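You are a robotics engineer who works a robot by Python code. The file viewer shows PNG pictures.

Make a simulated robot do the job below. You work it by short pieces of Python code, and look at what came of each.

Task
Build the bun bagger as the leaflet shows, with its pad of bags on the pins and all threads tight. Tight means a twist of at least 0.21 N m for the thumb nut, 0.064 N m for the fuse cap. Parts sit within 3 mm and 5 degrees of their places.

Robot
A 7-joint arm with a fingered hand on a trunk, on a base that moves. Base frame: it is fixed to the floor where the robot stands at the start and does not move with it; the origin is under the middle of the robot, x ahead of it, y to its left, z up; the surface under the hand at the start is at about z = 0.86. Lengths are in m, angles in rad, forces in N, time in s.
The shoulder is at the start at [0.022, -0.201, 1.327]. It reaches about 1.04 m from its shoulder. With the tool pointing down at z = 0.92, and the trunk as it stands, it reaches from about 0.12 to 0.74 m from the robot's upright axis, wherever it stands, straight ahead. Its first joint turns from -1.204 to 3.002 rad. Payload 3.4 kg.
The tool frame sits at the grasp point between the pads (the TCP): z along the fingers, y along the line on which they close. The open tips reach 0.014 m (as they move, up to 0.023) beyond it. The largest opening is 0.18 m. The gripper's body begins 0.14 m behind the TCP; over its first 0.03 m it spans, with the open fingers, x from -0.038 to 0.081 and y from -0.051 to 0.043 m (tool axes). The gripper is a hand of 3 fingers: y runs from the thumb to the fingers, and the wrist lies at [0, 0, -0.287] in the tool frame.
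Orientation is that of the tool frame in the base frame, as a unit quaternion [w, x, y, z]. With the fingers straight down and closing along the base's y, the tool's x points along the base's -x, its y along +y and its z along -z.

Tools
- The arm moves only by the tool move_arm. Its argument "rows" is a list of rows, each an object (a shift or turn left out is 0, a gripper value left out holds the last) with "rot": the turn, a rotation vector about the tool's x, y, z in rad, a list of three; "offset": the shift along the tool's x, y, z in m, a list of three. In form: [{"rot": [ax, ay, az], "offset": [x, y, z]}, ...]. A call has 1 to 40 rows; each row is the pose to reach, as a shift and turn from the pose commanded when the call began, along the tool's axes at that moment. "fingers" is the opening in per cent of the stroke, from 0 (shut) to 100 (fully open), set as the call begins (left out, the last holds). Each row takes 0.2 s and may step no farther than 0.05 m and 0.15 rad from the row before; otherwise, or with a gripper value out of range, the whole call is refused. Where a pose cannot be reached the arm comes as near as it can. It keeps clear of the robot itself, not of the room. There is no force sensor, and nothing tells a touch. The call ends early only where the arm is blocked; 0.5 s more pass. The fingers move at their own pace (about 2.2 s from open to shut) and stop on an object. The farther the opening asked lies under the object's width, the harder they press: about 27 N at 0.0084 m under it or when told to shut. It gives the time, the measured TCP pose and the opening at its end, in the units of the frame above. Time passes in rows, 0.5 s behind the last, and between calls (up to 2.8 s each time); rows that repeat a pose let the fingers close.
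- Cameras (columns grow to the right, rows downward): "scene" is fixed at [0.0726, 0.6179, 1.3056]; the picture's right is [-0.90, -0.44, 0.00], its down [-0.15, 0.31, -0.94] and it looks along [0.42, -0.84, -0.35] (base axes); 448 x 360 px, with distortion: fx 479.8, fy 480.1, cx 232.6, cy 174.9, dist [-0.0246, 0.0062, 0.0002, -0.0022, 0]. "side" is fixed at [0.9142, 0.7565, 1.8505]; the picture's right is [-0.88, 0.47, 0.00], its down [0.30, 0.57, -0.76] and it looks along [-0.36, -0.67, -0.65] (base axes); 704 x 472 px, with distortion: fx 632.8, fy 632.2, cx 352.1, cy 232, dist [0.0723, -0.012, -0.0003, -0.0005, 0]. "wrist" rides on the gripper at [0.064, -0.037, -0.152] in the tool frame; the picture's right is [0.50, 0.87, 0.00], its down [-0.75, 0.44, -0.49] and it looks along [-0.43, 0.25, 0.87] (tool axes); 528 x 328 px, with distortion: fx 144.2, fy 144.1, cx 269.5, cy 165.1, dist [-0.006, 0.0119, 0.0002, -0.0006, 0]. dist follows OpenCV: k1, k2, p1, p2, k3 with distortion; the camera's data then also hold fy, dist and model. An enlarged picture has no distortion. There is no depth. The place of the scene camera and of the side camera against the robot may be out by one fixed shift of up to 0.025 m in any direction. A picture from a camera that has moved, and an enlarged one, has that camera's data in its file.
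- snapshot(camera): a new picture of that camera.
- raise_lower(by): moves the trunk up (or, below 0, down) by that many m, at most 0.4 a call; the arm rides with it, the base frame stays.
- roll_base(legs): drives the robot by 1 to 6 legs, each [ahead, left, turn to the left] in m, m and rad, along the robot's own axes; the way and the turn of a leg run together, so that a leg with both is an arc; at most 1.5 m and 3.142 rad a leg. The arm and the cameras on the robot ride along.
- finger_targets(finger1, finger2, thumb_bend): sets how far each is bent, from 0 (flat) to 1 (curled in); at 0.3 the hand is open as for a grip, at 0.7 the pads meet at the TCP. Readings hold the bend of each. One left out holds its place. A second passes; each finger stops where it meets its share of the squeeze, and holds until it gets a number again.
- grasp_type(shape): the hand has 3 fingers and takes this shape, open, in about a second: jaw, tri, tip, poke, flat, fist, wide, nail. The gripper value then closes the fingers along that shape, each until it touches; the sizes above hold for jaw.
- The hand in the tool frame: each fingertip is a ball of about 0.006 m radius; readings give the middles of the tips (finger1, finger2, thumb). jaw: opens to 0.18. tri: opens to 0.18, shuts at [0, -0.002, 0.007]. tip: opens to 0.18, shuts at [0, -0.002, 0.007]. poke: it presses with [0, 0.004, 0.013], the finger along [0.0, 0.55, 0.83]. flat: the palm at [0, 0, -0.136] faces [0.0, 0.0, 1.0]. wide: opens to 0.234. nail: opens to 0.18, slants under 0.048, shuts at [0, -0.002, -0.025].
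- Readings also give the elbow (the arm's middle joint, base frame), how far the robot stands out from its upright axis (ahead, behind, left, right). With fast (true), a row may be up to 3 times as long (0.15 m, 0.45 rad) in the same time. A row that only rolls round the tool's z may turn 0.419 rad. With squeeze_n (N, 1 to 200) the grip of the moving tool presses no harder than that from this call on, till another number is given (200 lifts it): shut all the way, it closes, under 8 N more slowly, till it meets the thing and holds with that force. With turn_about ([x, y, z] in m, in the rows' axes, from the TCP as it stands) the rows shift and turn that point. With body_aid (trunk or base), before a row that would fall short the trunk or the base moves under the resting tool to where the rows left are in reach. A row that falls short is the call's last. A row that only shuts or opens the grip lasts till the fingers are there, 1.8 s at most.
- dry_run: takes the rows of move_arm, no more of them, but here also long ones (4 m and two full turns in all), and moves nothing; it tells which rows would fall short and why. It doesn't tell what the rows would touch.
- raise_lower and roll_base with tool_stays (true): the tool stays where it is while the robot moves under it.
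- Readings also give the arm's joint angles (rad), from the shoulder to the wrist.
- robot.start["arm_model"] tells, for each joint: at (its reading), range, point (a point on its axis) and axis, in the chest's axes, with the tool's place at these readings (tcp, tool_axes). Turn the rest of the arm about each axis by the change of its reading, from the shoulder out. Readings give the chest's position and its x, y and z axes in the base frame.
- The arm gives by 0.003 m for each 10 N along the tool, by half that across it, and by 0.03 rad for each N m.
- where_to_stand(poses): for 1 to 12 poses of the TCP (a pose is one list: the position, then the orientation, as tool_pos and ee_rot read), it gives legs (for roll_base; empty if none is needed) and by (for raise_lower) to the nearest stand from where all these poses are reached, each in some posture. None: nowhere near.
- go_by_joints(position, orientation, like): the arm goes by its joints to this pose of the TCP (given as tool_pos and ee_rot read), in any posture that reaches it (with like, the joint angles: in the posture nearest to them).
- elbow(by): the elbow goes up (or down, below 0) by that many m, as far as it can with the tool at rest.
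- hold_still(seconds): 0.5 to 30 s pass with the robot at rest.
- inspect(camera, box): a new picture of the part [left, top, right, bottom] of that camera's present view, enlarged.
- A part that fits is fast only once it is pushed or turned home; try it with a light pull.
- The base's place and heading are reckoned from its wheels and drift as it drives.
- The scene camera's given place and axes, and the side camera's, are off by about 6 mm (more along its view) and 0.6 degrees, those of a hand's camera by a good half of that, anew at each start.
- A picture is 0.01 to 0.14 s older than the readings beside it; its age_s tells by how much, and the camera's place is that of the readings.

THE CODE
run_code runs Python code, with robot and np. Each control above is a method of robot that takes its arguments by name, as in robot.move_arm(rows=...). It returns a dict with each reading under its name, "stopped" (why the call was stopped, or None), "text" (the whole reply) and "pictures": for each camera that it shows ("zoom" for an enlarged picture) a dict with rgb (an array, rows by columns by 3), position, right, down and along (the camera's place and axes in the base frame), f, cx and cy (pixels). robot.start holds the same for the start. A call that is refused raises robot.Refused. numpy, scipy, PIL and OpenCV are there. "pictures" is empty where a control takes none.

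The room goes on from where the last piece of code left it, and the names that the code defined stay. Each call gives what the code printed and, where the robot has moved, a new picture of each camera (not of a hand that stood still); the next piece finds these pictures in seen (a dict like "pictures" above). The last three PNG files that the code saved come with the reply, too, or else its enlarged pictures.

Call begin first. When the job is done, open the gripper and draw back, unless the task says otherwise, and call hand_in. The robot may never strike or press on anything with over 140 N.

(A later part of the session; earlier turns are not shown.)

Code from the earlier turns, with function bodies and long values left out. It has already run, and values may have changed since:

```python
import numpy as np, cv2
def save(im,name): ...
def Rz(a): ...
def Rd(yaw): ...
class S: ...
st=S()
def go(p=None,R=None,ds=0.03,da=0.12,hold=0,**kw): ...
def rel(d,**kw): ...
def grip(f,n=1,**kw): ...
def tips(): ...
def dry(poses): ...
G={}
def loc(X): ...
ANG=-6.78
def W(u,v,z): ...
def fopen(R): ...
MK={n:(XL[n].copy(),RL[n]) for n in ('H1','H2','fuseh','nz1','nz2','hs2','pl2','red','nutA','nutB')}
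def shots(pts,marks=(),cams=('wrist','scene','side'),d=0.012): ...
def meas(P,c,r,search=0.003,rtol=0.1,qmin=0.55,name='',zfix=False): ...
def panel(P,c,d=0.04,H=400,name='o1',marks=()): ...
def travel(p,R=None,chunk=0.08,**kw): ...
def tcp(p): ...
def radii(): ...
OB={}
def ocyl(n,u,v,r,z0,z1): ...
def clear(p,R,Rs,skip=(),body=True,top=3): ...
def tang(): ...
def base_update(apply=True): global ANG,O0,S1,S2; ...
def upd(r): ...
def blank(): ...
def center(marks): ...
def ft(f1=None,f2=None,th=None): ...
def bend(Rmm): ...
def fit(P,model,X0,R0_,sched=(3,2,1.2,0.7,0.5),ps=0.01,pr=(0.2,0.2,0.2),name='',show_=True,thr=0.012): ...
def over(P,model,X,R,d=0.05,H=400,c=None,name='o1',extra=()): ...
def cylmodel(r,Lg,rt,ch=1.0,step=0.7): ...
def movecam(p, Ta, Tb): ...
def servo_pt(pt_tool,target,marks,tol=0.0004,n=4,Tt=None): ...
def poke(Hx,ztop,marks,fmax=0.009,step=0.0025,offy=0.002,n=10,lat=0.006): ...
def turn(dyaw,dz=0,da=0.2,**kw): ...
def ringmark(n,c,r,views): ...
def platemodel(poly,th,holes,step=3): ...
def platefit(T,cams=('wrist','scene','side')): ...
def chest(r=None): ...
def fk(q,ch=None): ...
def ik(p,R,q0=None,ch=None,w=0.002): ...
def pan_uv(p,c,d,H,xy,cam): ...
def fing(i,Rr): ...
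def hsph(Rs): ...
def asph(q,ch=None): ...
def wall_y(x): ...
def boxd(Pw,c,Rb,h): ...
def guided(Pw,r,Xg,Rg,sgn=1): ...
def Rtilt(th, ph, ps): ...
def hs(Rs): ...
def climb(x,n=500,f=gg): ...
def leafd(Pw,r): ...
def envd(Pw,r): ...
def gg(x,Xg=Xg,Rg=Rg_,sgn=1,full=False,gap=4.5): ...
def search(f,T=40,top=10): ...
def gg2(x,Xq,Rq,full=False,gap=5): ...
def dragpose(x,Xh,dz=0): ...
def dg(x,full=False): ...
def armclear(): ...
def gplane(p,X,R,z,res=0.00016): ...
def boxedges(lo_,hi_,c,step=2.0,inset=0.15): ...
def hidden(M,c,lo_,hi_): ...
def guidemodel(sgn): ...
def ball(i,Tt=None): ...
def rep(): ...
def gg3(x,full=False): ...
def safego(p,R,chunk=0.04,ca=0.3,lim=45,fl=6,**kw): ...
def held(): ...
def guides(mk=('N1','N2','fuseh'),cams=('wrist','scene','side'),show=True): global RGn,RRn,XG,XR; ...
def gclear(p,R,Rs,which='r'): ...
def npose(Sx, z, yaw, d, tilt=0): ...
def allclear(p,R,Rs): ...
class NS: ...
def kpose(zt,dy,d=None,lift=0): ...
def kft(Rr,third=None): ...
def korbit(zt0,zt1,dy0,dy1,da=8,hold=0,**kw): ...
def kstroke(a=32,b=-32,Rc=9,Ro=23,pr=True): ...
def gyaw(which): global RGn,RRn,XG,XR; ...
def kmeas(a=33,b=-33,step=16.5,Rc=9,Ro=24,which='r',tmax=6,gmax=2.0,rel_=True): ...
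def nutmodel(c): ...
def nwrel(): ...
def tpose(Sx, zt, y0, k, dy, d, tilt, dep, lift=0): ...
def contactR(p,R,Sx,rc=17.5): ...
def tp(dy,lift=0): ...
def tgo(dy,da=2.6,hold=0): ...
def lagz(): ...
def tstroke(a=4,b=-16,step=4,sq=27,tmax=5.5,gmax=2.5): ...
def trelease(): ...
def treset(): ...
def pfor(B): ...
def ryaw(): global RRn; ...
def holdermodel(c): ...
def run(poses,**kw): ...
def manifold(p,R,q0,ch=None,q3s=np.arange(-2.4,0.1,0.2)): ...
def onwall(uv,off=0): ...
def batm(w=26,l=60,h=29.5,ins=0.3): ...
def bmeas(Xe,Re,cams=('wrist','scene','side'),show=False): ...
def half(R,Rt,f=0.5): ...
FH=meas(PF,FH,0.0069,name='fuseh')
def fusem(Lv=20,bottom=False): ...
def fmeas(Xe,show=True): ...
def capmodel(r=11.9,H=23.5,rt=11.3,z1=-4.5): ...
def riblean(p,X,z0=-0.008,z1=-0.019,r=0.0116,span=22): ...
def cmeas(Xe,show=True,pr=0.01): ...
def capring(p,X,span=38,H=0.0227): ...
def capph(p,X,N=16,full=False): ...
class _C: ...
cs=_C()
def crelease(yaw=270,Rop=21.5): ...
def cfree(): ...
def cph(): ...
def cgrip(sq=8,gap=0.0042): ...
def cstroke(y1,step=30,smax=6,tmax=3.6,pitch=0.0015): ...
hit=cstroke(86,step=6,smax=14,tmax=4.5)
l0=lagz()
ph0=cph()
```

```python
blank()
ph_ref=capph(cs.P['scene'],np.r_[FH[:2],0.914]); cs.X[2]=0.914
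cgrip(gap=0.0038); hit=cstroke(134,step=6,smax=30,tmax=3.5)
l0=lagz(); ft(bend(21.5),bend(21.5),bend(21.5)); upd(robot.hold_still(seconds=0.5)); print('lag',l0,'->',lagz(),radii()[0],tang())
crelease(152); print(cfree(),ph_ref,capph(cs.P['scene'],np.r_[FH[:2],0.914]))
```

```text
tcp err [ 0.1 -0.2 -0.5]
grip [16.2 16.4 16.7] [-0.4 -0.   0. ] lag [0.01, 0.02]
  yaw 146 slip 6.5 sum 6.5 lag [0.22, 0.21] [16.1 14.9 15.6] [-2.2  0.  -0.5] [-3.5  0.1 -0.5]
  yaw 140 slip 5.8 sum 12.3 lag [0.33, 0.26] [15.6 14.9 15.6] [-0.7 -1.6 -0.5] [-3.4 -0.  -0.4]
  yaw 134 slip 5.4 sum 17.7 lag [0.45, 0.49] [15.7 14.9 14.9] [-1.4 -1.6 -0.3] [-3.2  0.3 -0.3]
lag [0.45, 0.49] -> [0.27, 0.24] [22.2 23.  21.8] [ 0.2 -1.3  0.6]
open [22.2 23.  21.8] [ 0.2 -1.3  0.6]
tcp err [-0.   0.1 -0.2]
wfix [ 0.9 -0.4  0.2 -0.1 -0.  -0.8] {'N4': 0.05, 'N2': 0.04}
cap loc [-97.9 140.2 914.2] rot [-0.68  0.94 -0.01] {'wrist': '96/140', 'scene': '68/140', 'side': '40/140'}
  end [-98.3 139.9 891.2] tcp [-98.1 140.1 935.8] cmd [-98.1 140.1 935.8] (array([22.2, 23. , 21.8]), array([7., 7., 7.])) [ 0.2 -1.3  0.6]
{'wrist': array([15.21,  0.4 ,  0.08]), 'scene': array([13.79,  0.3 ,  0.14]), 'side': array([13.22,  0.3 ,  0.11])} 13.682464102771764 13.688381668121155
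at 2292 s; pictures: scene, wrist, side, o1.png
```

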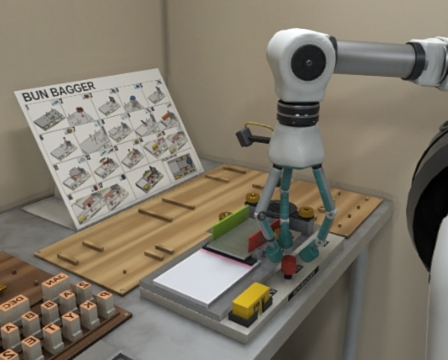

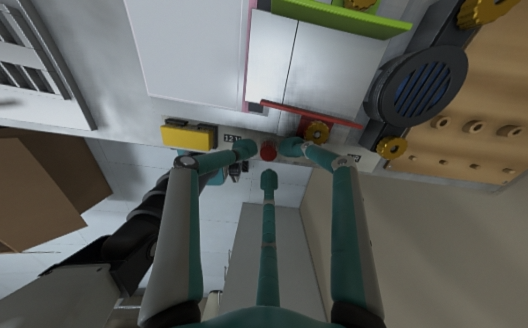

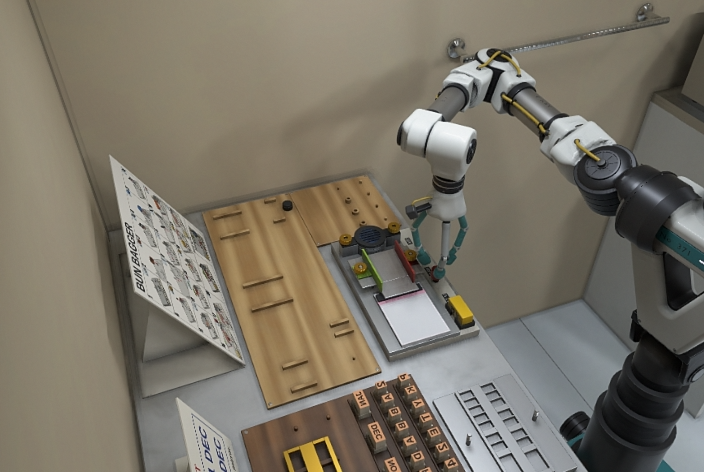

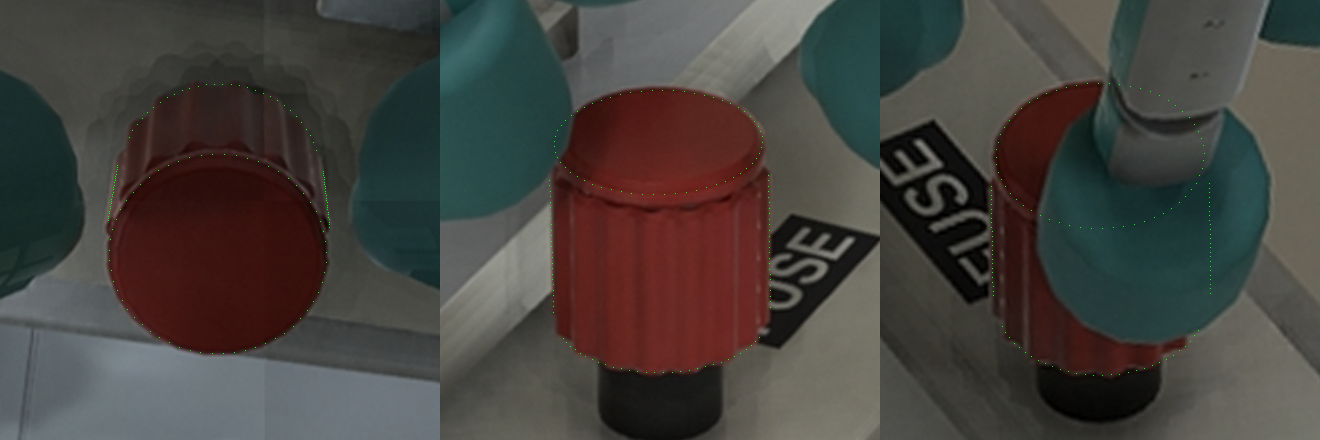

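```python
blank()
ocyl('capp',-98,140,12,891,914.2); OB.pop('fusep'); MK.pop('fuseh'); MK['capp']=(np.r_[FH[:2],0.9138],0.0113)
# new reference picture for base_update at the present base pose
AIR=W(-98,40,890); print(AIR,G['air'][0])
def lean(yaw,th=7): return Rd(yaw)@Rd(172.5).T@Rtilt(th,-97.5,172.5)
for y in range(40,300,15):
    Rq=lean(y); print(y,[[a for a in allclear(np.r_[AIR[:2],z]-Rq@[0,0,0.009],Rq,[r_]*3) if a[1]!='air'][:1] for z,r_ in ((0.898,16.5),(0.898,22))])
c=G['knob'][0].copy(); Rg=lean(172.5); pg=c+[0,0,-0.0056]-Rg@[0,0,0.009]
print(clear(pg,Rg,[25]*3,skip=('knob','wall','leaflet')))
go([st.p[0],st.p[1],0.99],ds=0.015); print(dry([(np.array([0.47,-0.33,0.98]),Rd(172.5)),(pg,Rg)]))
travel([0.40,-0.18,0.99],172.5,fingers=fopen(0.025)); travel([0.478,-0.35,0.97],172.5); safego(pg+[0,0,0.035],Rg); rel([0,0,0],hold=1)
mkk=('knob','cupA','N1'); center(mkk)
P=shots([c,c-[0,0,0.016]],mkk,d=0.016); print(meas(P,c,0.0123,name='knob')); panel(P,c-[0,0,0.008],0.022,H=440);
```

```text
[ 0.2965 -0.1231  0.89  ] [ 0.2992 -0.124   0.8899]
40 [[(-9.1, 'N2', 2)], [(-12.8, 'N2', 2)]]
55 [[(-3.1, 'N2', 2)], [(-4.0, 'N2', 2)]]
70 [[(1.6, 'deck', 2)], [(-2.3, 'deck', 2)]]
85 [[(1.3, 'deck', 2)], [(-2.4, 'deck', 2)]]
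100 [[(-5.1, 'plate', 2)], [(-6.6, 'plate', 2)]]
115 [[(-6.4, 'plate', 2)], [(-6.7, 'plate', 2)]]
130 [[(-2.4, 'plate', 2)], [(-5.7, 'plate', 2)]]
145 [[(-7.0, 'N2', 0)], [(-9.3, 'N2', 0)]]
160 [[(-6.9, 'N2', 0)], [(-10.1, 'N2', 0)]]
175 [[(2.1, 'N2', 0)], [(0.1, 'N2', 0)]]
190 [[(3.5, 'deck', 0)], [(1.6, 'deck', 0)]]
205 [[(0.8, 'plate', 0)], [(0.6, 'plate', 0)]]
220 [[(-6.1, 'plate', 0)], [(-6.9, 'plate', 0)]]
235 [[(-6.1, 'plate', 0)], [(-7.3, 'plate', 0)]]
250 [[(-1.6, 'plate', 0)], [(-4.6, 'plate', 0)]]
265 [[(-1.4, 'N2', 1)], [(-3.6, 'N2', 1)]]
280 [[(-8.3, 'N2', 1)], [(-11.7, 'N2', 1)]]
295 [[(-4.5, 'N2', 1)], [(-6.9, 'N2', 1)]]
[(0.7, 'board', 2), (16.4, 'stk', 0), (107.9, 'fusecup', 1)]
every row is in reach
fingertips at the last pose, as now bent (base frame): [[0.503, -0.44, 0.884], [0.465, -0.436, 0.884], [0.488, -0.405, 0.879]]
{'fore': 26, 'elbow': 162, 'leaf': 189, 'wall': 57, 'table': 34} [1.258, 1.321, -0.702, 0.88, -2.07, 1.794, -2.012] [-2.2  0.4  2.3]
tcp err [-0.4  0.2  2.5]
wfix [-0.  -0.6  0.1 -0.  -0.  -0. ] {'knob': 0.01}
knob loc [ 127.6 -233.9  883. ] {'wrist': ((12.3), 0.6, 0.0)}
[ 0.4842 -0.4243  0.883 ]
at 2303 s; pictures: scene, wrist, side, o1.png
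```

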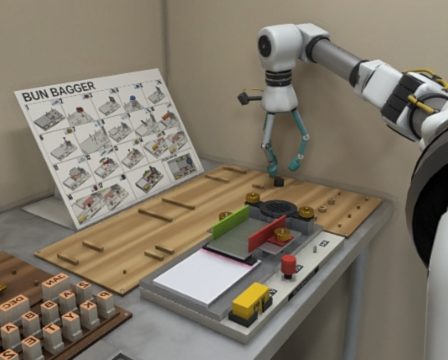

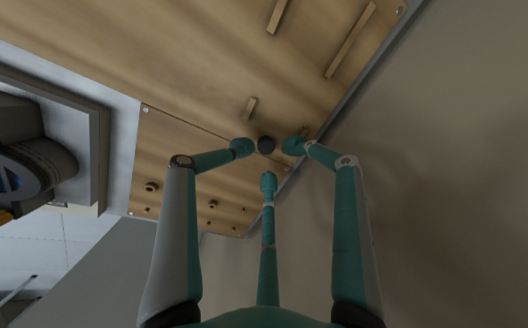

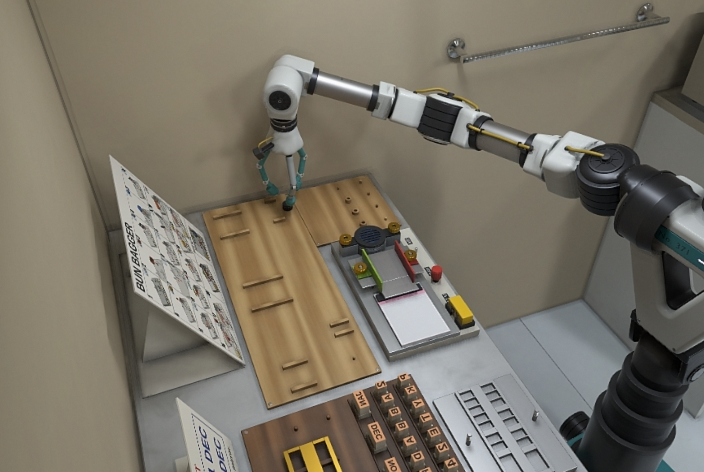

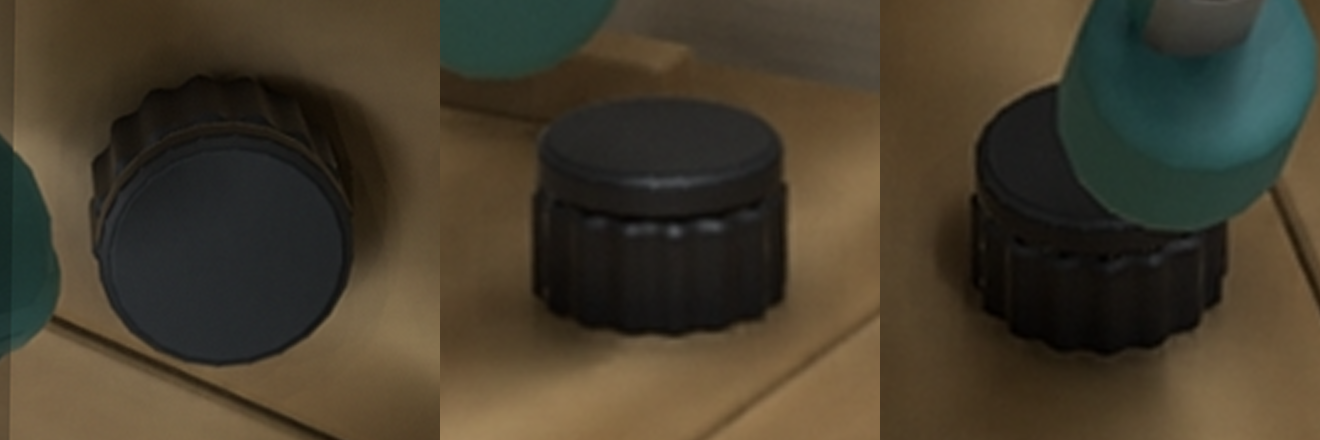

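```python
blank()
def lean(yaw,th=7): return Rd(yaw)@Rd(-7.5).T@Rtilt(th,-97.5,-7.5)
for y in range(50,100,5):
    Rq=lean(y); print(y,[[a for a in allclear(np.r_[AIR[:2],z]-Rq@[0,0,0.009],Rq,[r_]*3) if a[1]!='air'][:1] for z,r_ in ((0.898,16.5),(0.898,22),(0.895,16.5),(0.895,21))])
Rg=lean(-7.5); pg=c+[0,0,-0.0062]-Rg@[0,0,0.009]
print(clear(pg,Rg,[25]*3,skip=('knob','wall','leaflet')))
for y in np.arange(172.5,-8,-30):
    Rq=Rtilt(7,-97.5,y); H=hsph([25]*3); Pw=np.array([0.482,-0.39,0.95])+H[:,:3]@Rq.T/1000; print(y,{k:round(v) for k,v in envd(Pw,H[:,3]/1000).items()},end=' ')
H=hsph([25]*3); print(envd(pg+H[:,:3]@Rg.T/1000,H[:,3]/1000))
```

```text
50 [[(3.6, 'N2', 2)], [(0.8, 'N2', 2)], [(2.8, 'N2', 2)], [(0.2, 'N2', 2)]]
55 [[(5.2, 'N2', 2)], [(2.8, 'N2', 2)], [(3.3, 'deck', 2)], [(0.9, 'deck', 2)]]
60 [[(4.9, 'deck', 2)], [(3.2, 'deck', 2)], [(2.8, 'deck', 2)], [(0.5, 'deck', 2)]]
65 [[(4.6, 'deck', 2)], [(3.0, 'deck', 2)], [(2.4, 'deck', 2)], [(0.3, 'deck', 2)]]
70 [[(4.3, 'deck', 2)], [(3.0, 'deck', 2)], [(2.1, 'deck', 2)], [(0.1, 'deck', 2)]]
75 [[(4.2, 'deck', 2)], [(2.9, 'deck', 2)], [(1.9, 'deck', 2)], [(0.0, 'deck', 2)]]
80 [[(4.1, 'deck', 2)], [(2.9, 'deck', 2)], [(1.8, 'deck', 2)], [(-0.0, 'deck', 2)]]
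85 [[(2.8, 'plate', 2)], [(2.4, 'plate', 2)], [(1.8, 'deck', 2)], [(-0.0, 'deck', 2)]]
90 [[(0.9, 'plate', 2)], [(0.1, 'plate', 2)], [(0.6, 'plate', 2)], [(0.0, 'deck', 2)]]
95 [[(-0.8, 'plate', 2)], [(-2.1, 'plate', 2)], [(-1.2, 'plate', 2)], [(-2.3, 'plate', 2)]]
[(1.7, 'board', 0), (15.4, 'stk', 2), (95.8, 'fusecup', 0)]
172.5 {'leaf': 201, 'wall': 90, 'table': 60} 142.5 {'leaf': 216, 'wall': 68, 'table': 60} 112.5 {'leaf': 207, 'wall': 60, 'table': 62} 82.5 {'leaf': 204, 'wall': 52, 'table': 60} 52.5 {'leaf': 209, 'wall': 42, 'table': 60} 22.5 {'leaf': 212, 'wall': 53, 'table': 60} -7.5 {'leaf': 197, 'wall': 56, 'table': 62} {'leaf': np.float64(168.4218493692098), 'wall': np.float64(23.378172355451294), 'table': np.float64(-2.7364118225901506)}
at 2303 s; pictures: none, as the robot has not moved
```

```python
blank()
safego([0.482,-0.385,0.955],Rtilt(7,-97.5,172.5))
for y in (112.5,52.5,-7.5):
    go(st.p,Rtilt(7,-97.5,y),da=0.15); st.yaw=y
print(armclear(),st.r['joint angles'])
safego(pg+[0,0,0.03],Rg); rel([0,0,0],hold=1); center(mkk); go(pg+[0,0,0.014],ds=0.005,hold=1); center(mkk)
go(pg+[0,0,0.001],ds=0.004,hold=1); Tt=servo_pt(np.zeros(3),pg+[0,0,0.0003],mkk,tol=0.0007,n=2); print(armclear())
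grip(0,n=7,squeeze_n=10); print(radii(),tang())
rel([0,0,0.015],ds=0.004,hold=1); print(radii(),tang())
P=shots([c+[0,0,0.015],c-[0,0,0.005]],(),d=0.016); panel(P,c+[0,0,0.007],0.024,H=440);
```

```text
{'fore': 63, 'elbow': 157, 'leaf': 205, 'wall': 95, 'table': 64} [1.257, 1.358, -0.691, 1.045, -2.025, 1.873, -1.894] [-1.7 -0.1 -0.5]
{'fore': 61, 'elbow': 160, 'leaf': 203, 'wall': 62, 'table': 67} [1.145, 1.321, -0.499, 1.042, -2.112, 1.922, 1.22]
{'fore': 26, 'elbow': 164, 'leaf': 178, 'wall': 23, 'table': 26} [1.134, 1.292, -0.515, 0.89, -2.149, 1.817, 1.114] [-0.7  0.4 -1. ]
tcp err [ 1.3  0.9 -0.5]
tcp err [ 0.5 -0.5  0.6]
  off [ 0.1 -0.6  1. ]
{'fore': 24, 'elbow': 163, 'leaf': 171, 'wall': 22, 'table': -2}
(array([17.6, 15.7, 16.3]), array([7. , 6.5, 4.6])) [ 0.3  0.5 -1. ]
(array([17.6, 15.4, 16.3]), array([7. , 7.2, 4.6])) [ 0.3 -0.3 -1. ]
at 2318 s; pictures: scene, wrist, side, o1.png
```

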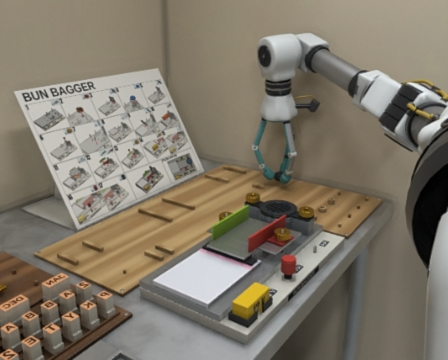

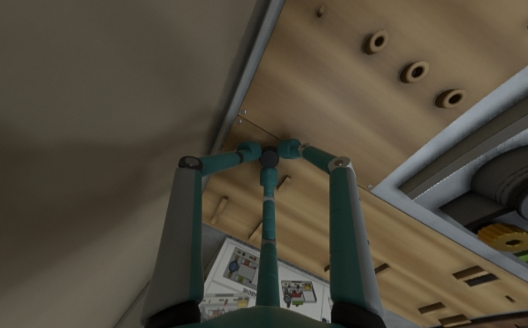

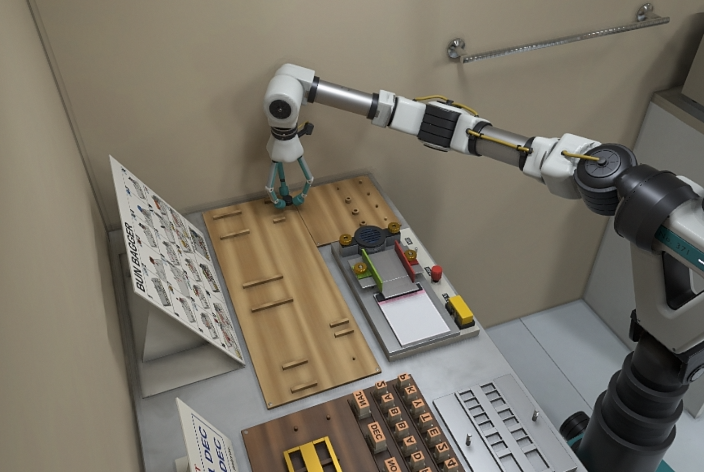

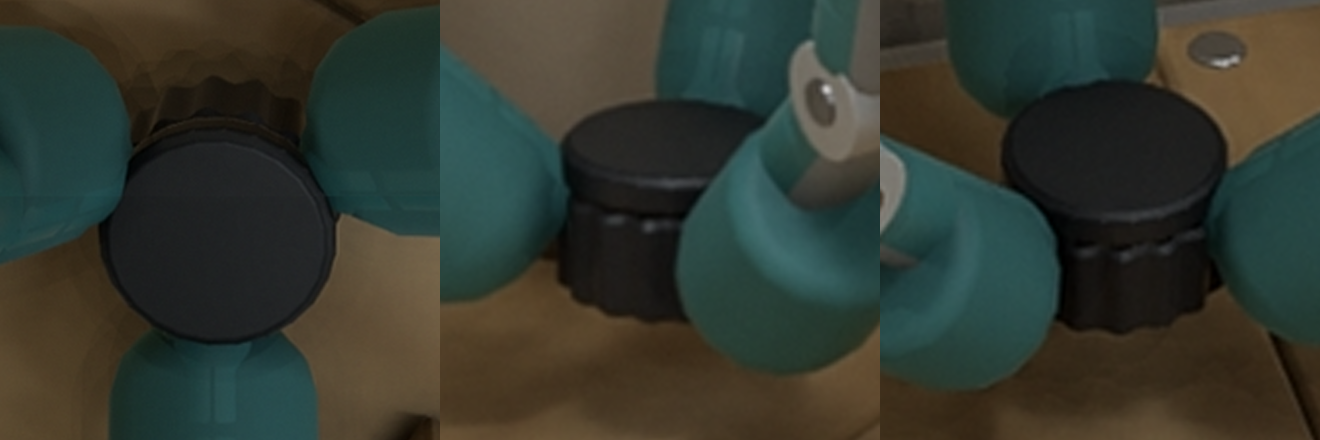

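```python
blank()
OB.pop('knob'); MK.pop('knob')
PA=shots([AIR,AIR-[0,0,0.012]],(),('scene','side'),d=0.008)
M_a=cylmodel(3,11.3,2.0); XA,_=fit(PA,M_a,AIR,Rz(ANG),sched=(1,0.7,0.5,0.4),ps=0.001,pr=(0.001,0.001,0.001),name='shaft',thr=0.006); i0=over(PA,M_a,XA,Rz(ANG),0.012,c=AIR-[0,0,0.005],H=330,name=None); save(i0,'o2')
safego([0.48,-0.38,0.99],st.R,ds=0.015)
travel([0.40,-0.25,0.995],lean(30),ds=0.025); st.yaw=30
travel([AIR[0],AIR[1],0.995],lean(68),ds=0.025); st.yaw=68; print(radii(),tang(),st.r['joint angles'])
Rq=lean(68); go(np.r_[AIR[:2],0.935]-Rq@[0,0,0.009],ds=0.008,hold=2); print(armclear())
M_k=capmodel(r=12.9,H=16,rt=12.2,z1=-6.5)
mk=('N4','N2','N3','N1','capp')
def inhand2(yaws):
    PP={};TT={}
    for y,cam in yaws:
        go(np.r_[AIR[:2],0.955]-lean(y)@[0,0,0.009],lean(y),da=0.12,ds=0.008,hold=2); st.yaw=y; T=st.p-[0,0,0.003]; P=shots([T,T-[0,0,0.018]],mk,('wrist',cam),d=0.016); Tt=tcp(P['wrist']); PP[cam]=P[cam];TT[cam]=Tt
    PP['wrist']=P['wrist'];TT['wrist']=Tt
    return {k_:movecam(PP[k_],TT[k_],Tt) for k_ in PP},Tt
go(st.p+[0,0,0.02],ds=0.008)
P,Tt=inhand2(((20,'scene'),(80,'side'))); T=Tt[0]+Tt[1]@[0,0,0.009]+[0,0,0.0055]
X,R=fit(P,M_k,T,Rz(ANG),sched=(2,1.5,1,0.7,0.5),pr=(0.04,0.04,0.001),name='knob',thr=0.004); print(loc(X-R[:,2]*0.016),loc(Tt[0])); over(P,M_k,X,R,0.022,c=X-[0,0,0.008],H=440);
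```

```text
shaft loc [-98.1  39.9 890.1] rot [-0. -0.  0.] {'scene': '27/60', 'side': '22/60'}
{'fore': 66, 'elbow': 162, 'leaf': 229, 'wall': 69, 'table': 102} [1.243, 1.311, -0.508, 1.047, -2.157, 2.002, 1.203] [-2.6  0.1  0.4]
(array([17.7, 14.8, 16.3]), array([7.2, 5.9, 7.2])) [-0.1 -0.1  0.5] [1.147, 2.077, -0.846, 2.19, -1.299, 1.52, 0.595]
{'fore': 186, 'elbow': 155, 'leaf': 412, 'wall': 273, 'table': 54}
wfix [ 0.5 -0.4  0.4  0.2  0.6 -0.8] {'N2': 0.04, 'N3': 0.06, 'capp': 0.06}
wfix [ 0.2 -1.  -0.  -1.   0.4 -0.5] {'N2': 0.09, 'N3': 0.15, 'N1': 0.12, 'capp': 0.02}
knob loc [-98.4  37.5 960. ] rot [ 0.45 -0.49 -0.  ] {'scene': '31/114', 'side': '23/114', 'wrist': '30/114'}
[-98.2  37.6 944. ] [-99.6  39.4 962.9]
at 2336 s; pictures: scene, wrist, side, o2.png, o1.png
```

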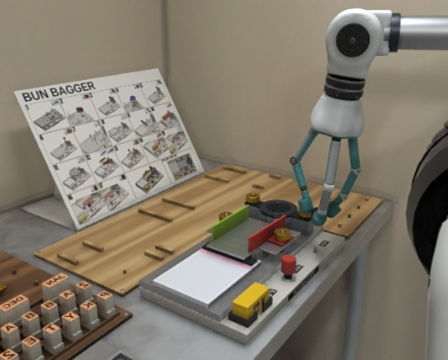

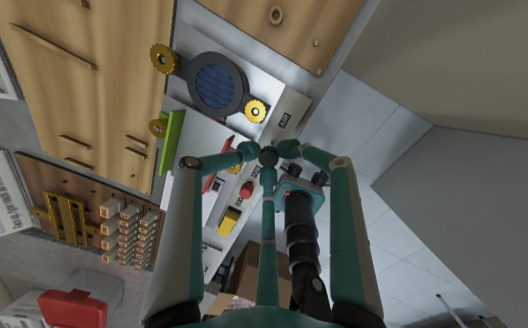

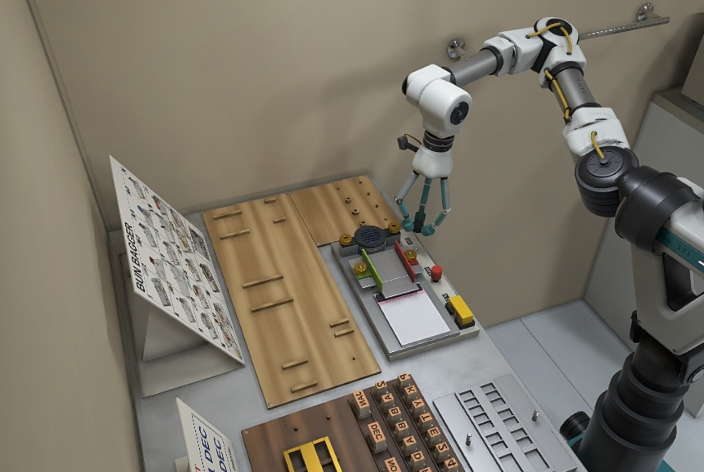

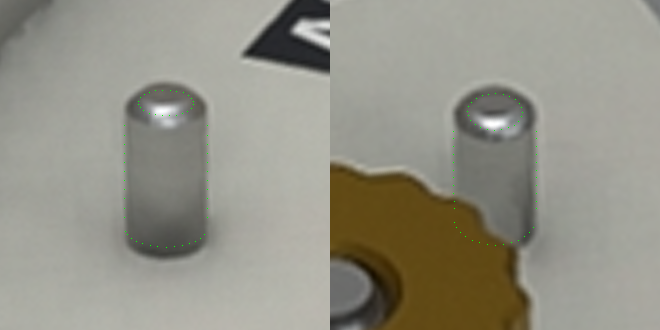

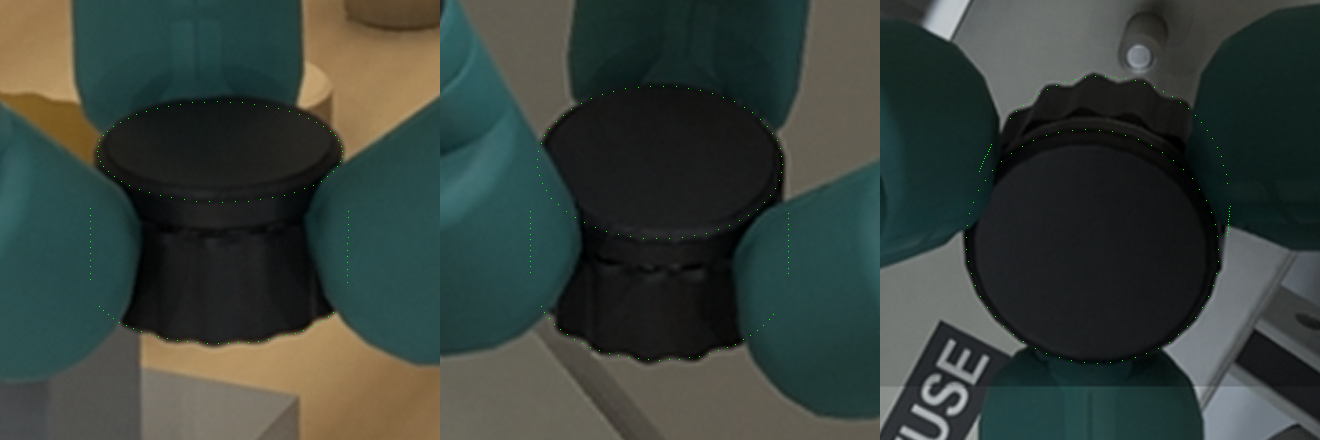

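```python
blank()
ptb=Tt[1].T@(X-R[:,2]*0.016-Tt[0]); ptt=Tt[1].T@(X-Tt[0]); print(ptb,ptt)
AT=W(-98,40,890.5)
go(st.p,lean(70),hold=1); st.yaw=70
Tt=servo_pt(ptb,AT+[0,0,0.03],mk,tol=0.0006,n=2)
rel([0,0,-0.018],ds=0.004,hold=1); Tt=servo_pt(ptb,AT+[0,0,0.010],mk,tol=0.0005,n=2)
rel([0,0,-0.007],ds=0.003,hold=1); Tt=servo_pt(ptb,AT+[0,0,0.002],mk,tol=0.0003,n=4); print(Tt[0]-st.p,radii(),tang())
def kmeas2(Xe,show=True,pr=0.015):
    P=shots([Xe,AT-[0,0,0.01]],mk,d=0.015)
    X,R=fit(P,M_k,Xe,Rz(ANG),sched=(1.2,0.7,0.5),ps=0.001,pr=(pr,pr,0.001),name='knob',thr=0.004); print('  end',loc(X-R[:,2]*0.016),'tcp',loc(tcp(P['wrist'])[0]),'cmd',loc(st.p),radii(),tang())
    if show: over(P,M_k,X,R,0.024,c=AT+[0,0,0.005],H=440)
    return X,R,P
X,R,P=kmeas2(Tt[0]+Tt[1]@ptt)
```

```text
[0.0016 0.0009 0.0189] [ 0.0018 -0.001   0.003 ]
  off [-1.1 -2.3 22.8]  off [-0.1 -0.5  0.3]
  off [ 0.2 -0.2  1.7]  off [-0.   0.4  0.4]
  off [-0.4  0.4  1.7]  off [ 0.  -0.  -0.1]
[-0.0011 -0.0001 -0.0015] (array([17.6, 15.3, 16.9]), array([5.3, 6.4, 7.1])) [ 0.6  0.6 -0.1]
wfix [ 0.7  0.1 -0.3 -1.6  0.3 -0.5] {'N4': 0.11, 'N2': 0.15, 'N3': 0.12, 'N1': 0.13, 'capp': 0.04}
knob loc [-98.   40.  908.3] rot [ 0.1  -0.25 -0.  ] {'wrist': '28/114', 'scene': '21/114', 'side': '25/114'}
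  end [-97.9  40.  892.3] tcp [-99.1  41.9 911.3] cmd [-98.1  42.2 912.7] (array([17.6, 15.3, 16.9]), array([5.3, 6.4, 7.1])) [ 0.6  0.6 -0.1]
at 2342 s; pictures: scene, wrist, side, o1.png
```

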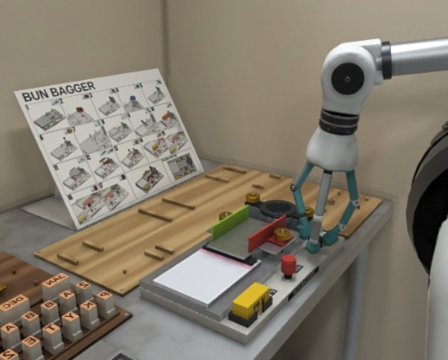

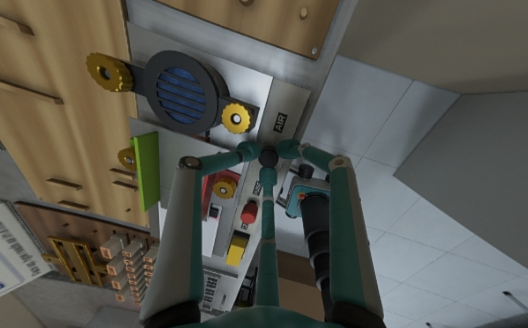

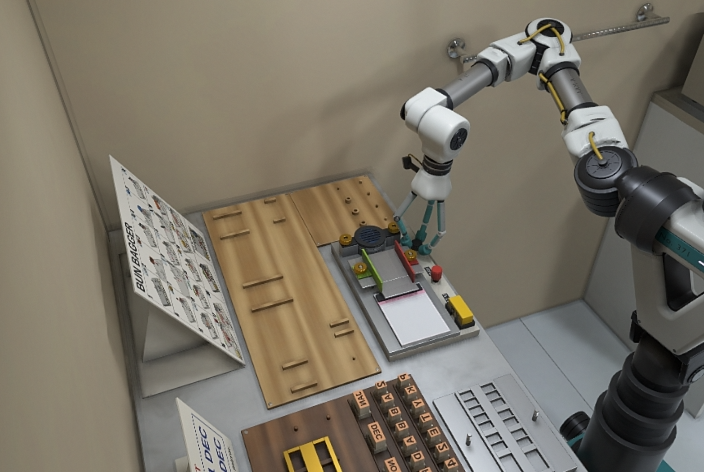

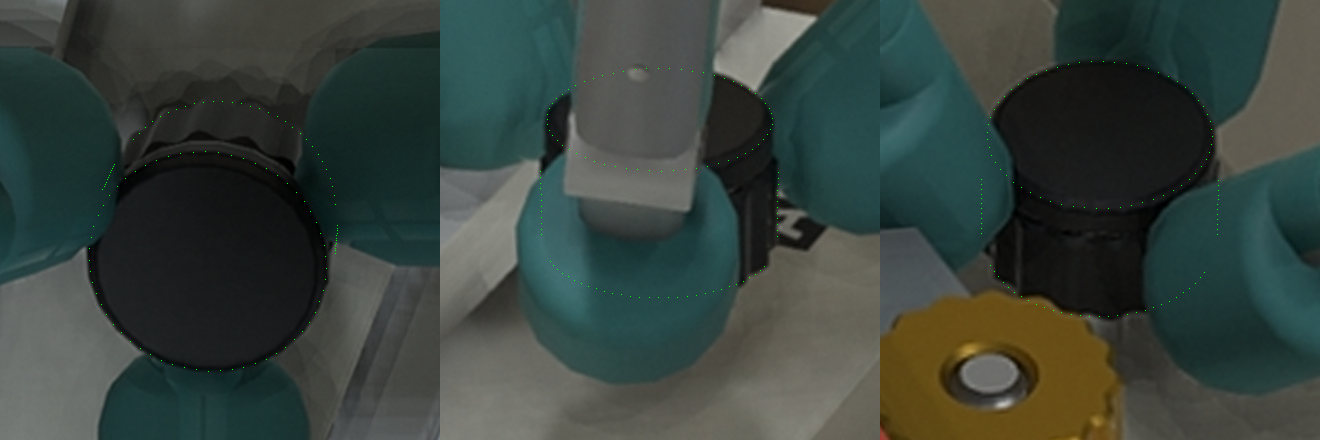

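```python
blank()
for i in range(7):
    z0=X[2]; rel([0,0,-0.0014],ds=0.001,hold=1); X,R,P=kmeas2(X-[0,0,0.001],pr=0.02)
    if (z0-X[2]<0.0004 and i>1) or X[2]<0.9005: break
```

```text
wfix [ 0.1 -0.8 -0.3 -1.5  0.3  0.9] {'N4': 0.13, 'N2': 0.12, 'N3': 0.12, 'N1': 0.13, 'capp': 0.05}
knob loc [-97.3  39.5 906.7] rot [ 0.    0.01 -0.  ] {'wrist': '34/114', 'scene': '18/114', 'side': '15/114'}
  end [-97.3  39.5 890.7] tcp [-98.3  41.4 909.6] cmd [-98.1  42.2 911.3] (array([17.6, 15.3, 16.9]), array([5.3, 6.4, 7.1])) [ 0.6  0.6 -0.1]
wfix [ 1.1  0.5  0.5 -1.2  0.5  0.2] {'N4': 0.1, 'N2': 0.09, 'N3': 0.14, 'N1': 0.13, 'capp': 0.07}
knob loc [-97.1  39.7 905.8] rot [0.17 0.51 0.  ] {'wrist': '23/114', 'scene': '15/114', 'side': '15/114'}
  end [-97.2  39.8 889.8] tcp [-98.4  41.8 908.5] cmd [-98.1  42.2 909.9] (array([15.5, 13.4, 16.3]), array([5.8, 6.9, 8. ])) [-0.2 -0.4 -0.3]
wfix [ 0.9 -0.4 -0.6 -1.1 -0.   0. ] {'N4': 0.13, 'N2': 0.09, 'N3': 0.06, 'N1': 0.09, 'capp': 0.04}
knob loc [-97.6  39.9 904. ] rot [0.73 0.16 0.  ] {'wrist': '27/114', 'scene': '14/114', 'side': '14/114'}
  end [-97.7  40.1 888. ] tcp [-98.8  42.  907.1] cmd [-98.1  42.2 908.5] (array([15.5, 13.4, 15.1]), array([5.8, 6.9, 7.6])) [-0.2 -0.4 -0.5]
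wfix [-0.2 -0.  -0.1 -1.4 -0.3 -0.7] {'N4': 0.13, 'N2': 0.13, 'N3': 0.08, 'N1': 0.12, 'capp': 0.04}
knob loc [-97.9  39.4 902.7] rot [-0.15 -0.45  0.  ] {'wrist': '28/114', 'scene': '11/114', 'side': '9/114'}
  end [-97.8  39.3 886.7] tcp [-98.8  42.1 904.6] cmd [-98.1  42.2 907.1] (array([15.5, 13.4, 15.1]), array([5.8, 6.9, 7.6])) [-0.2 -0.4 -0.5]
wfix [-0.5 -0.3 -1.2 -0.5 -0.1  0.5] {'N4': 0.16, 'N2': 0.11, 'N1': 0.03, 'capp': 0.03}
knob loc [-97.9  39.2 901.3] rot [ 0.53 -0.6  -0.  ] {'wrist': '26/114', 'scene': '14/114', 'side': '6/114'}
  end [-97.7  39.4 885.3] tcp [-98.6  42.  903.1] cmd [-98.1  42.2 905.7] (array([15.5, 13.4, 15.1]), array([5.8, 6.9, 7.6])) [-0.2 -0.4 -0.5]
wfix [ 1.1  0.6 -0.5 -1.6  0.2  0.5] {'N4': 0.15, 'N2': 0.11, 'N3': 0.11, 'N1': 0.14, 'capp': 0.06}
knob loc [-97.8  39.1 900.1] rot [ 0.16 -0.33 -0.  ] {'wrist': '32/114', 'scene': '15/114', 'side': '12/114'}
  end [-97.7  39.2 884.1] tcp [-98.5  41.8 901.9] cmd [-98.1  42.2 904.3] (array([15.5, 13.4, 15.1]), array([5.8, 6.9, 7.6])) [-0.2 -0.4 -0.5]
at 2347 s; pictures: scene, wrist, side, o1.png
```

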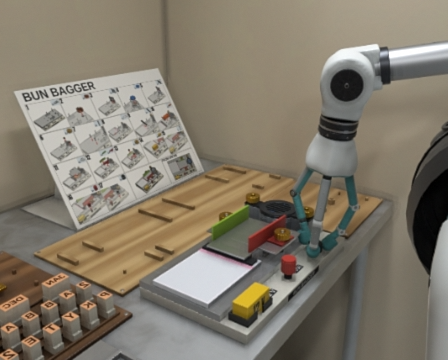

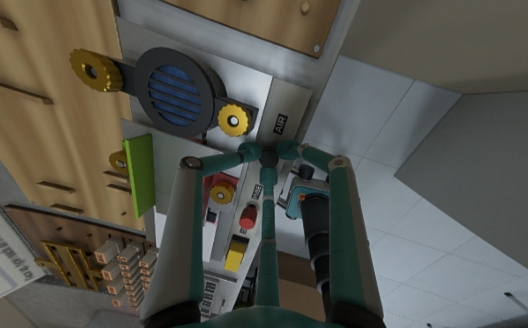

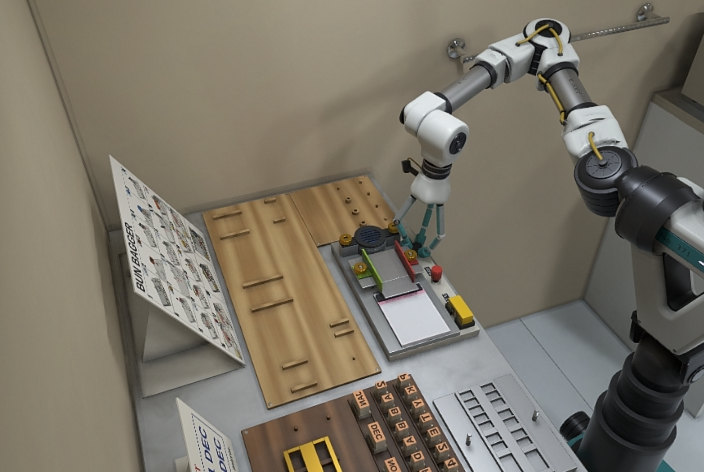

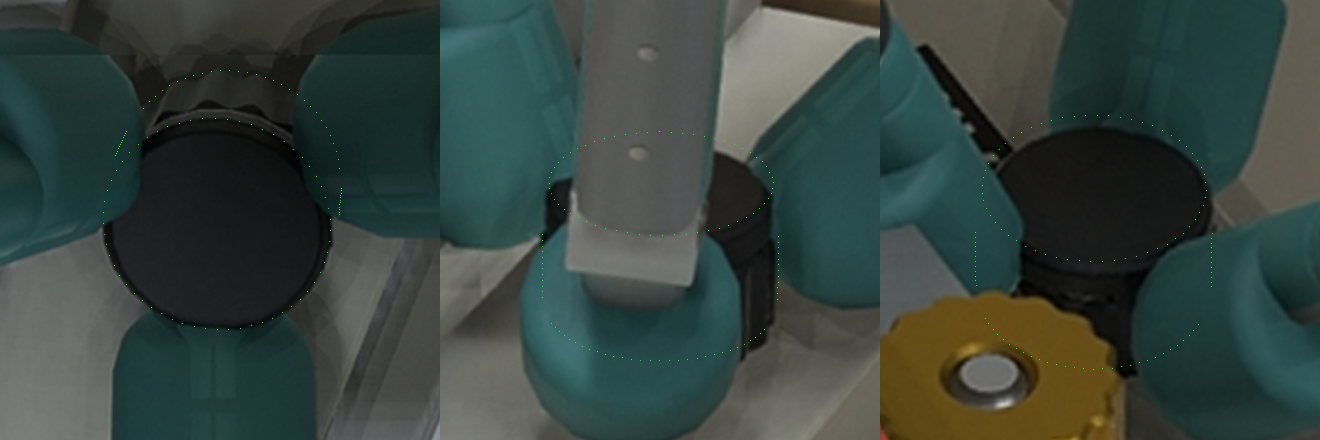

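```python
blank()
ft(bend(22),bend(22),bend(20.5)); upd(robot.hold_still(seconds=0.5)); print(radii(),tang())
rel([0,0,0.012],ds=0.003); rel([0,0,0.045],ds=0.008,hold=1)
go([AT[0],AT[1],0.97],Rd(70),hold=1)
def kfree(z):
    Xe=np.r_[AT[:2],z]; P=shots([Xe,AT-[0,0,0.012]],mk,d=0.016)
    X,R=fit(P,M_k,Xe,Rz(ANG),sched=(3,2,1.2,0.7,0.5),ps=(0.001,0.001,0.004),pr=(0.03,0.03,0.001),name='knob',thr=0.004); over(P,M_k,X,R,0.024,c=AT,H=440); return X,R,P
X,R,P=kfree(0.898)
```

```text
(array([23.9, 23. , 22. ]), array([6.4, 7. , 5.9])) [ 0.6 -0.6 -0.3]
wfix [ 0.2 -0.5  0.8 -0.5 -0.2  0.6] {'N4': 0.08, 'N2': 0.05, 'N3': 0.04, 'N1': 0.08, 'capp': 0.03}
knob loc [-97.9  39.6 895.5] rot [-0.15  0.01 -0.  ] {'wrist': '63/114', 'scene': '77/114', 'side': '63/114'}
at 2353 s; pictures: scene, wrist, side, o1.png
```

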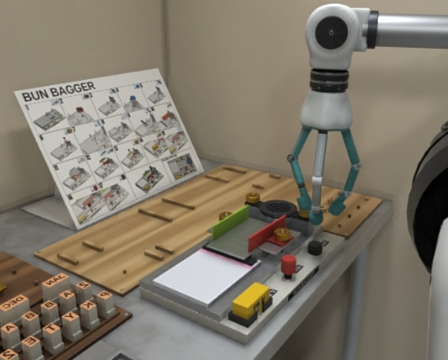

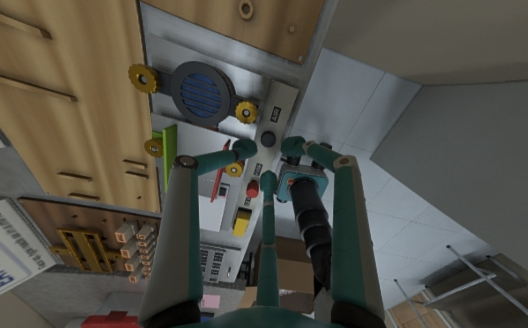

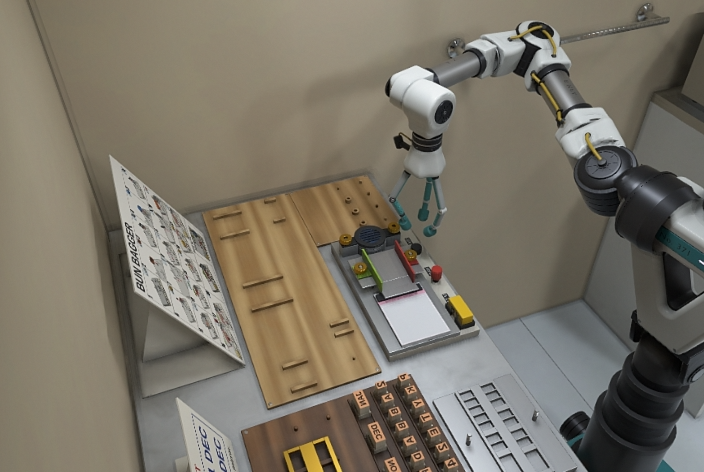

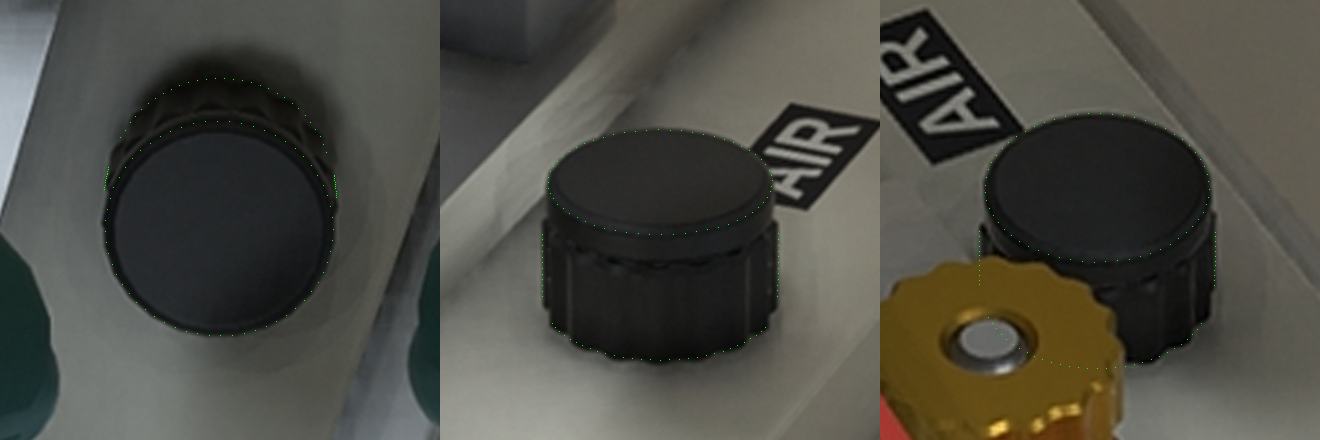

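```python
blank()
Pk0=P; Xk0=X.copy()
go([AT[0],AT[1],0.985]); upd(robot.grasp_type(shape='poke')); rel([0,0,0],hold=4,squeeze_n=200); print(tips(),st.r['bend'])
for y in (172.5,202.5,232.5,262.5,-7.5,-37.5):
    Rq=Rd(y); pq=np.r_[AT[:2],0.8955+0.013-0.003]; print(y,[loc(pq+Rq@t) for t in tips()],[a for a in allclear(pq,Rq,[139,139,-2])])
```

```text
[[ 0.0141  0.0081 -0.0463]
 [-0.0131  0.0083 -0.0454]
 [-0.0004  0.0003  0.0072]] [0.74, 0.74, 0.7]
172.5 [array([-83.9,  31.9, 951.8]), array([-111.1,   31.7,  950.9]), array([-98.4,  39.7, 898.3])] [(-7.3, 'ring', 0), (2.6, 'air', 2)]
202.5 [array([-81.7,  40. , 951.8]), array([-105.2,   26.3,  950.9]), array([-98.2,  39.5, 898.3])] [(2.6, 'air', 2), (3.4, 'gwall', 0)]
232.5 [array([-83.9,  48.2, 951.8]), array([-97.4,  24.5, 950.9]), array([-97.9,  39.5, 898.3])] [(-0.2, 'plate', 0), (2.6, 'air', 2)]
262.5 [array([-89.9,  54.1, 951.8]), array([-89.7,  26.9, 950.9]), array([-97.7,  39.6, 898.3])] [(-5.4, 'rwall', 0), (-0.2, 'tongue', 0)]
-7.5 [array([-112.1,   48.1,  951.8]), array([-84.9,  48.3, 950.9]), array([-97.6,  40.3, 898.3])] [(-0.2, 'plate', 1), (2.6, 'air', 2)]
-37.5 [array([-106.2,   54.1,  951.8]), array([-82.5,  40.6, 950.9]), array([-97.5,  40.1, 898.3])] [(2.6, 'air', 2), (3.4, 'gwall', 1)]
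at 2356 s; pictures: scene, wrist, side
```

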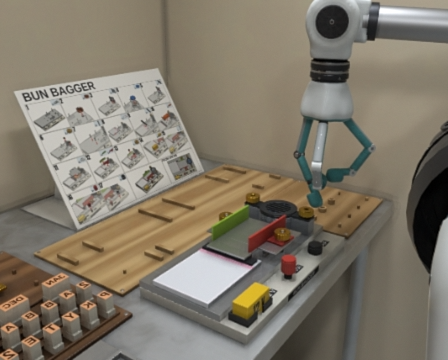

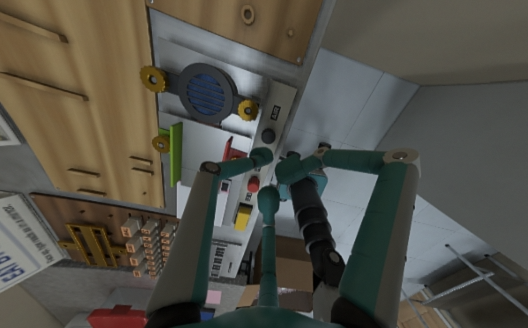

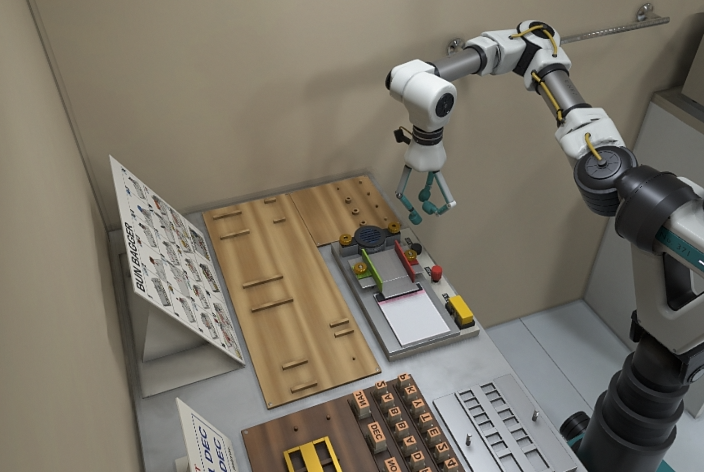

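```python
blank()
turn(172.5-st.yaw,da=0.2); rel([0,0,0],hold=1); center(mk)
go([AT[0],AT[1],0.94],ds=0.012,hold=1); center(mk)
poke(AT,0.8955,mk,fmax=0.0075,step=0.002,offy=0.001,n=11,lat=0.005)
go([AT[0],AT[1]+0.02,0.975],ds=0.012,hold=1)
X,R,P=kfree(0.8953)
```

```text
tcp err [-1.1  0.1 -2.7]
tcp err [-0.1 -0.5  0. ]
tcp err [-0.   0.  -0.2]
z 911.1 e [-0.3  0.  -1.6] | z 910.8 e [-0.2 -0.4 -3.3] | z 910.8 e [-0.2 -0.3 -5.3] | z 910.7 e [-0.3 -0.5 -7.2] | z 910.3 e [-0.3 -0.6 -8.8]
wfix [ 0.4 -0.6  0.5  0.1  0.1 -0.1] {'N4': 0.08, 'N2': 0.01, 'N1': 0.01, 'capp': 0.06}
knob loc [-98.   40.2 896.3] rot [-2.17 -0.03  0.  ] {'wrist': '68/114', 'scene': '71/114', 'side': '58/114'}
at 2368 s; pictures: scene, wrist, side, o1.png
```

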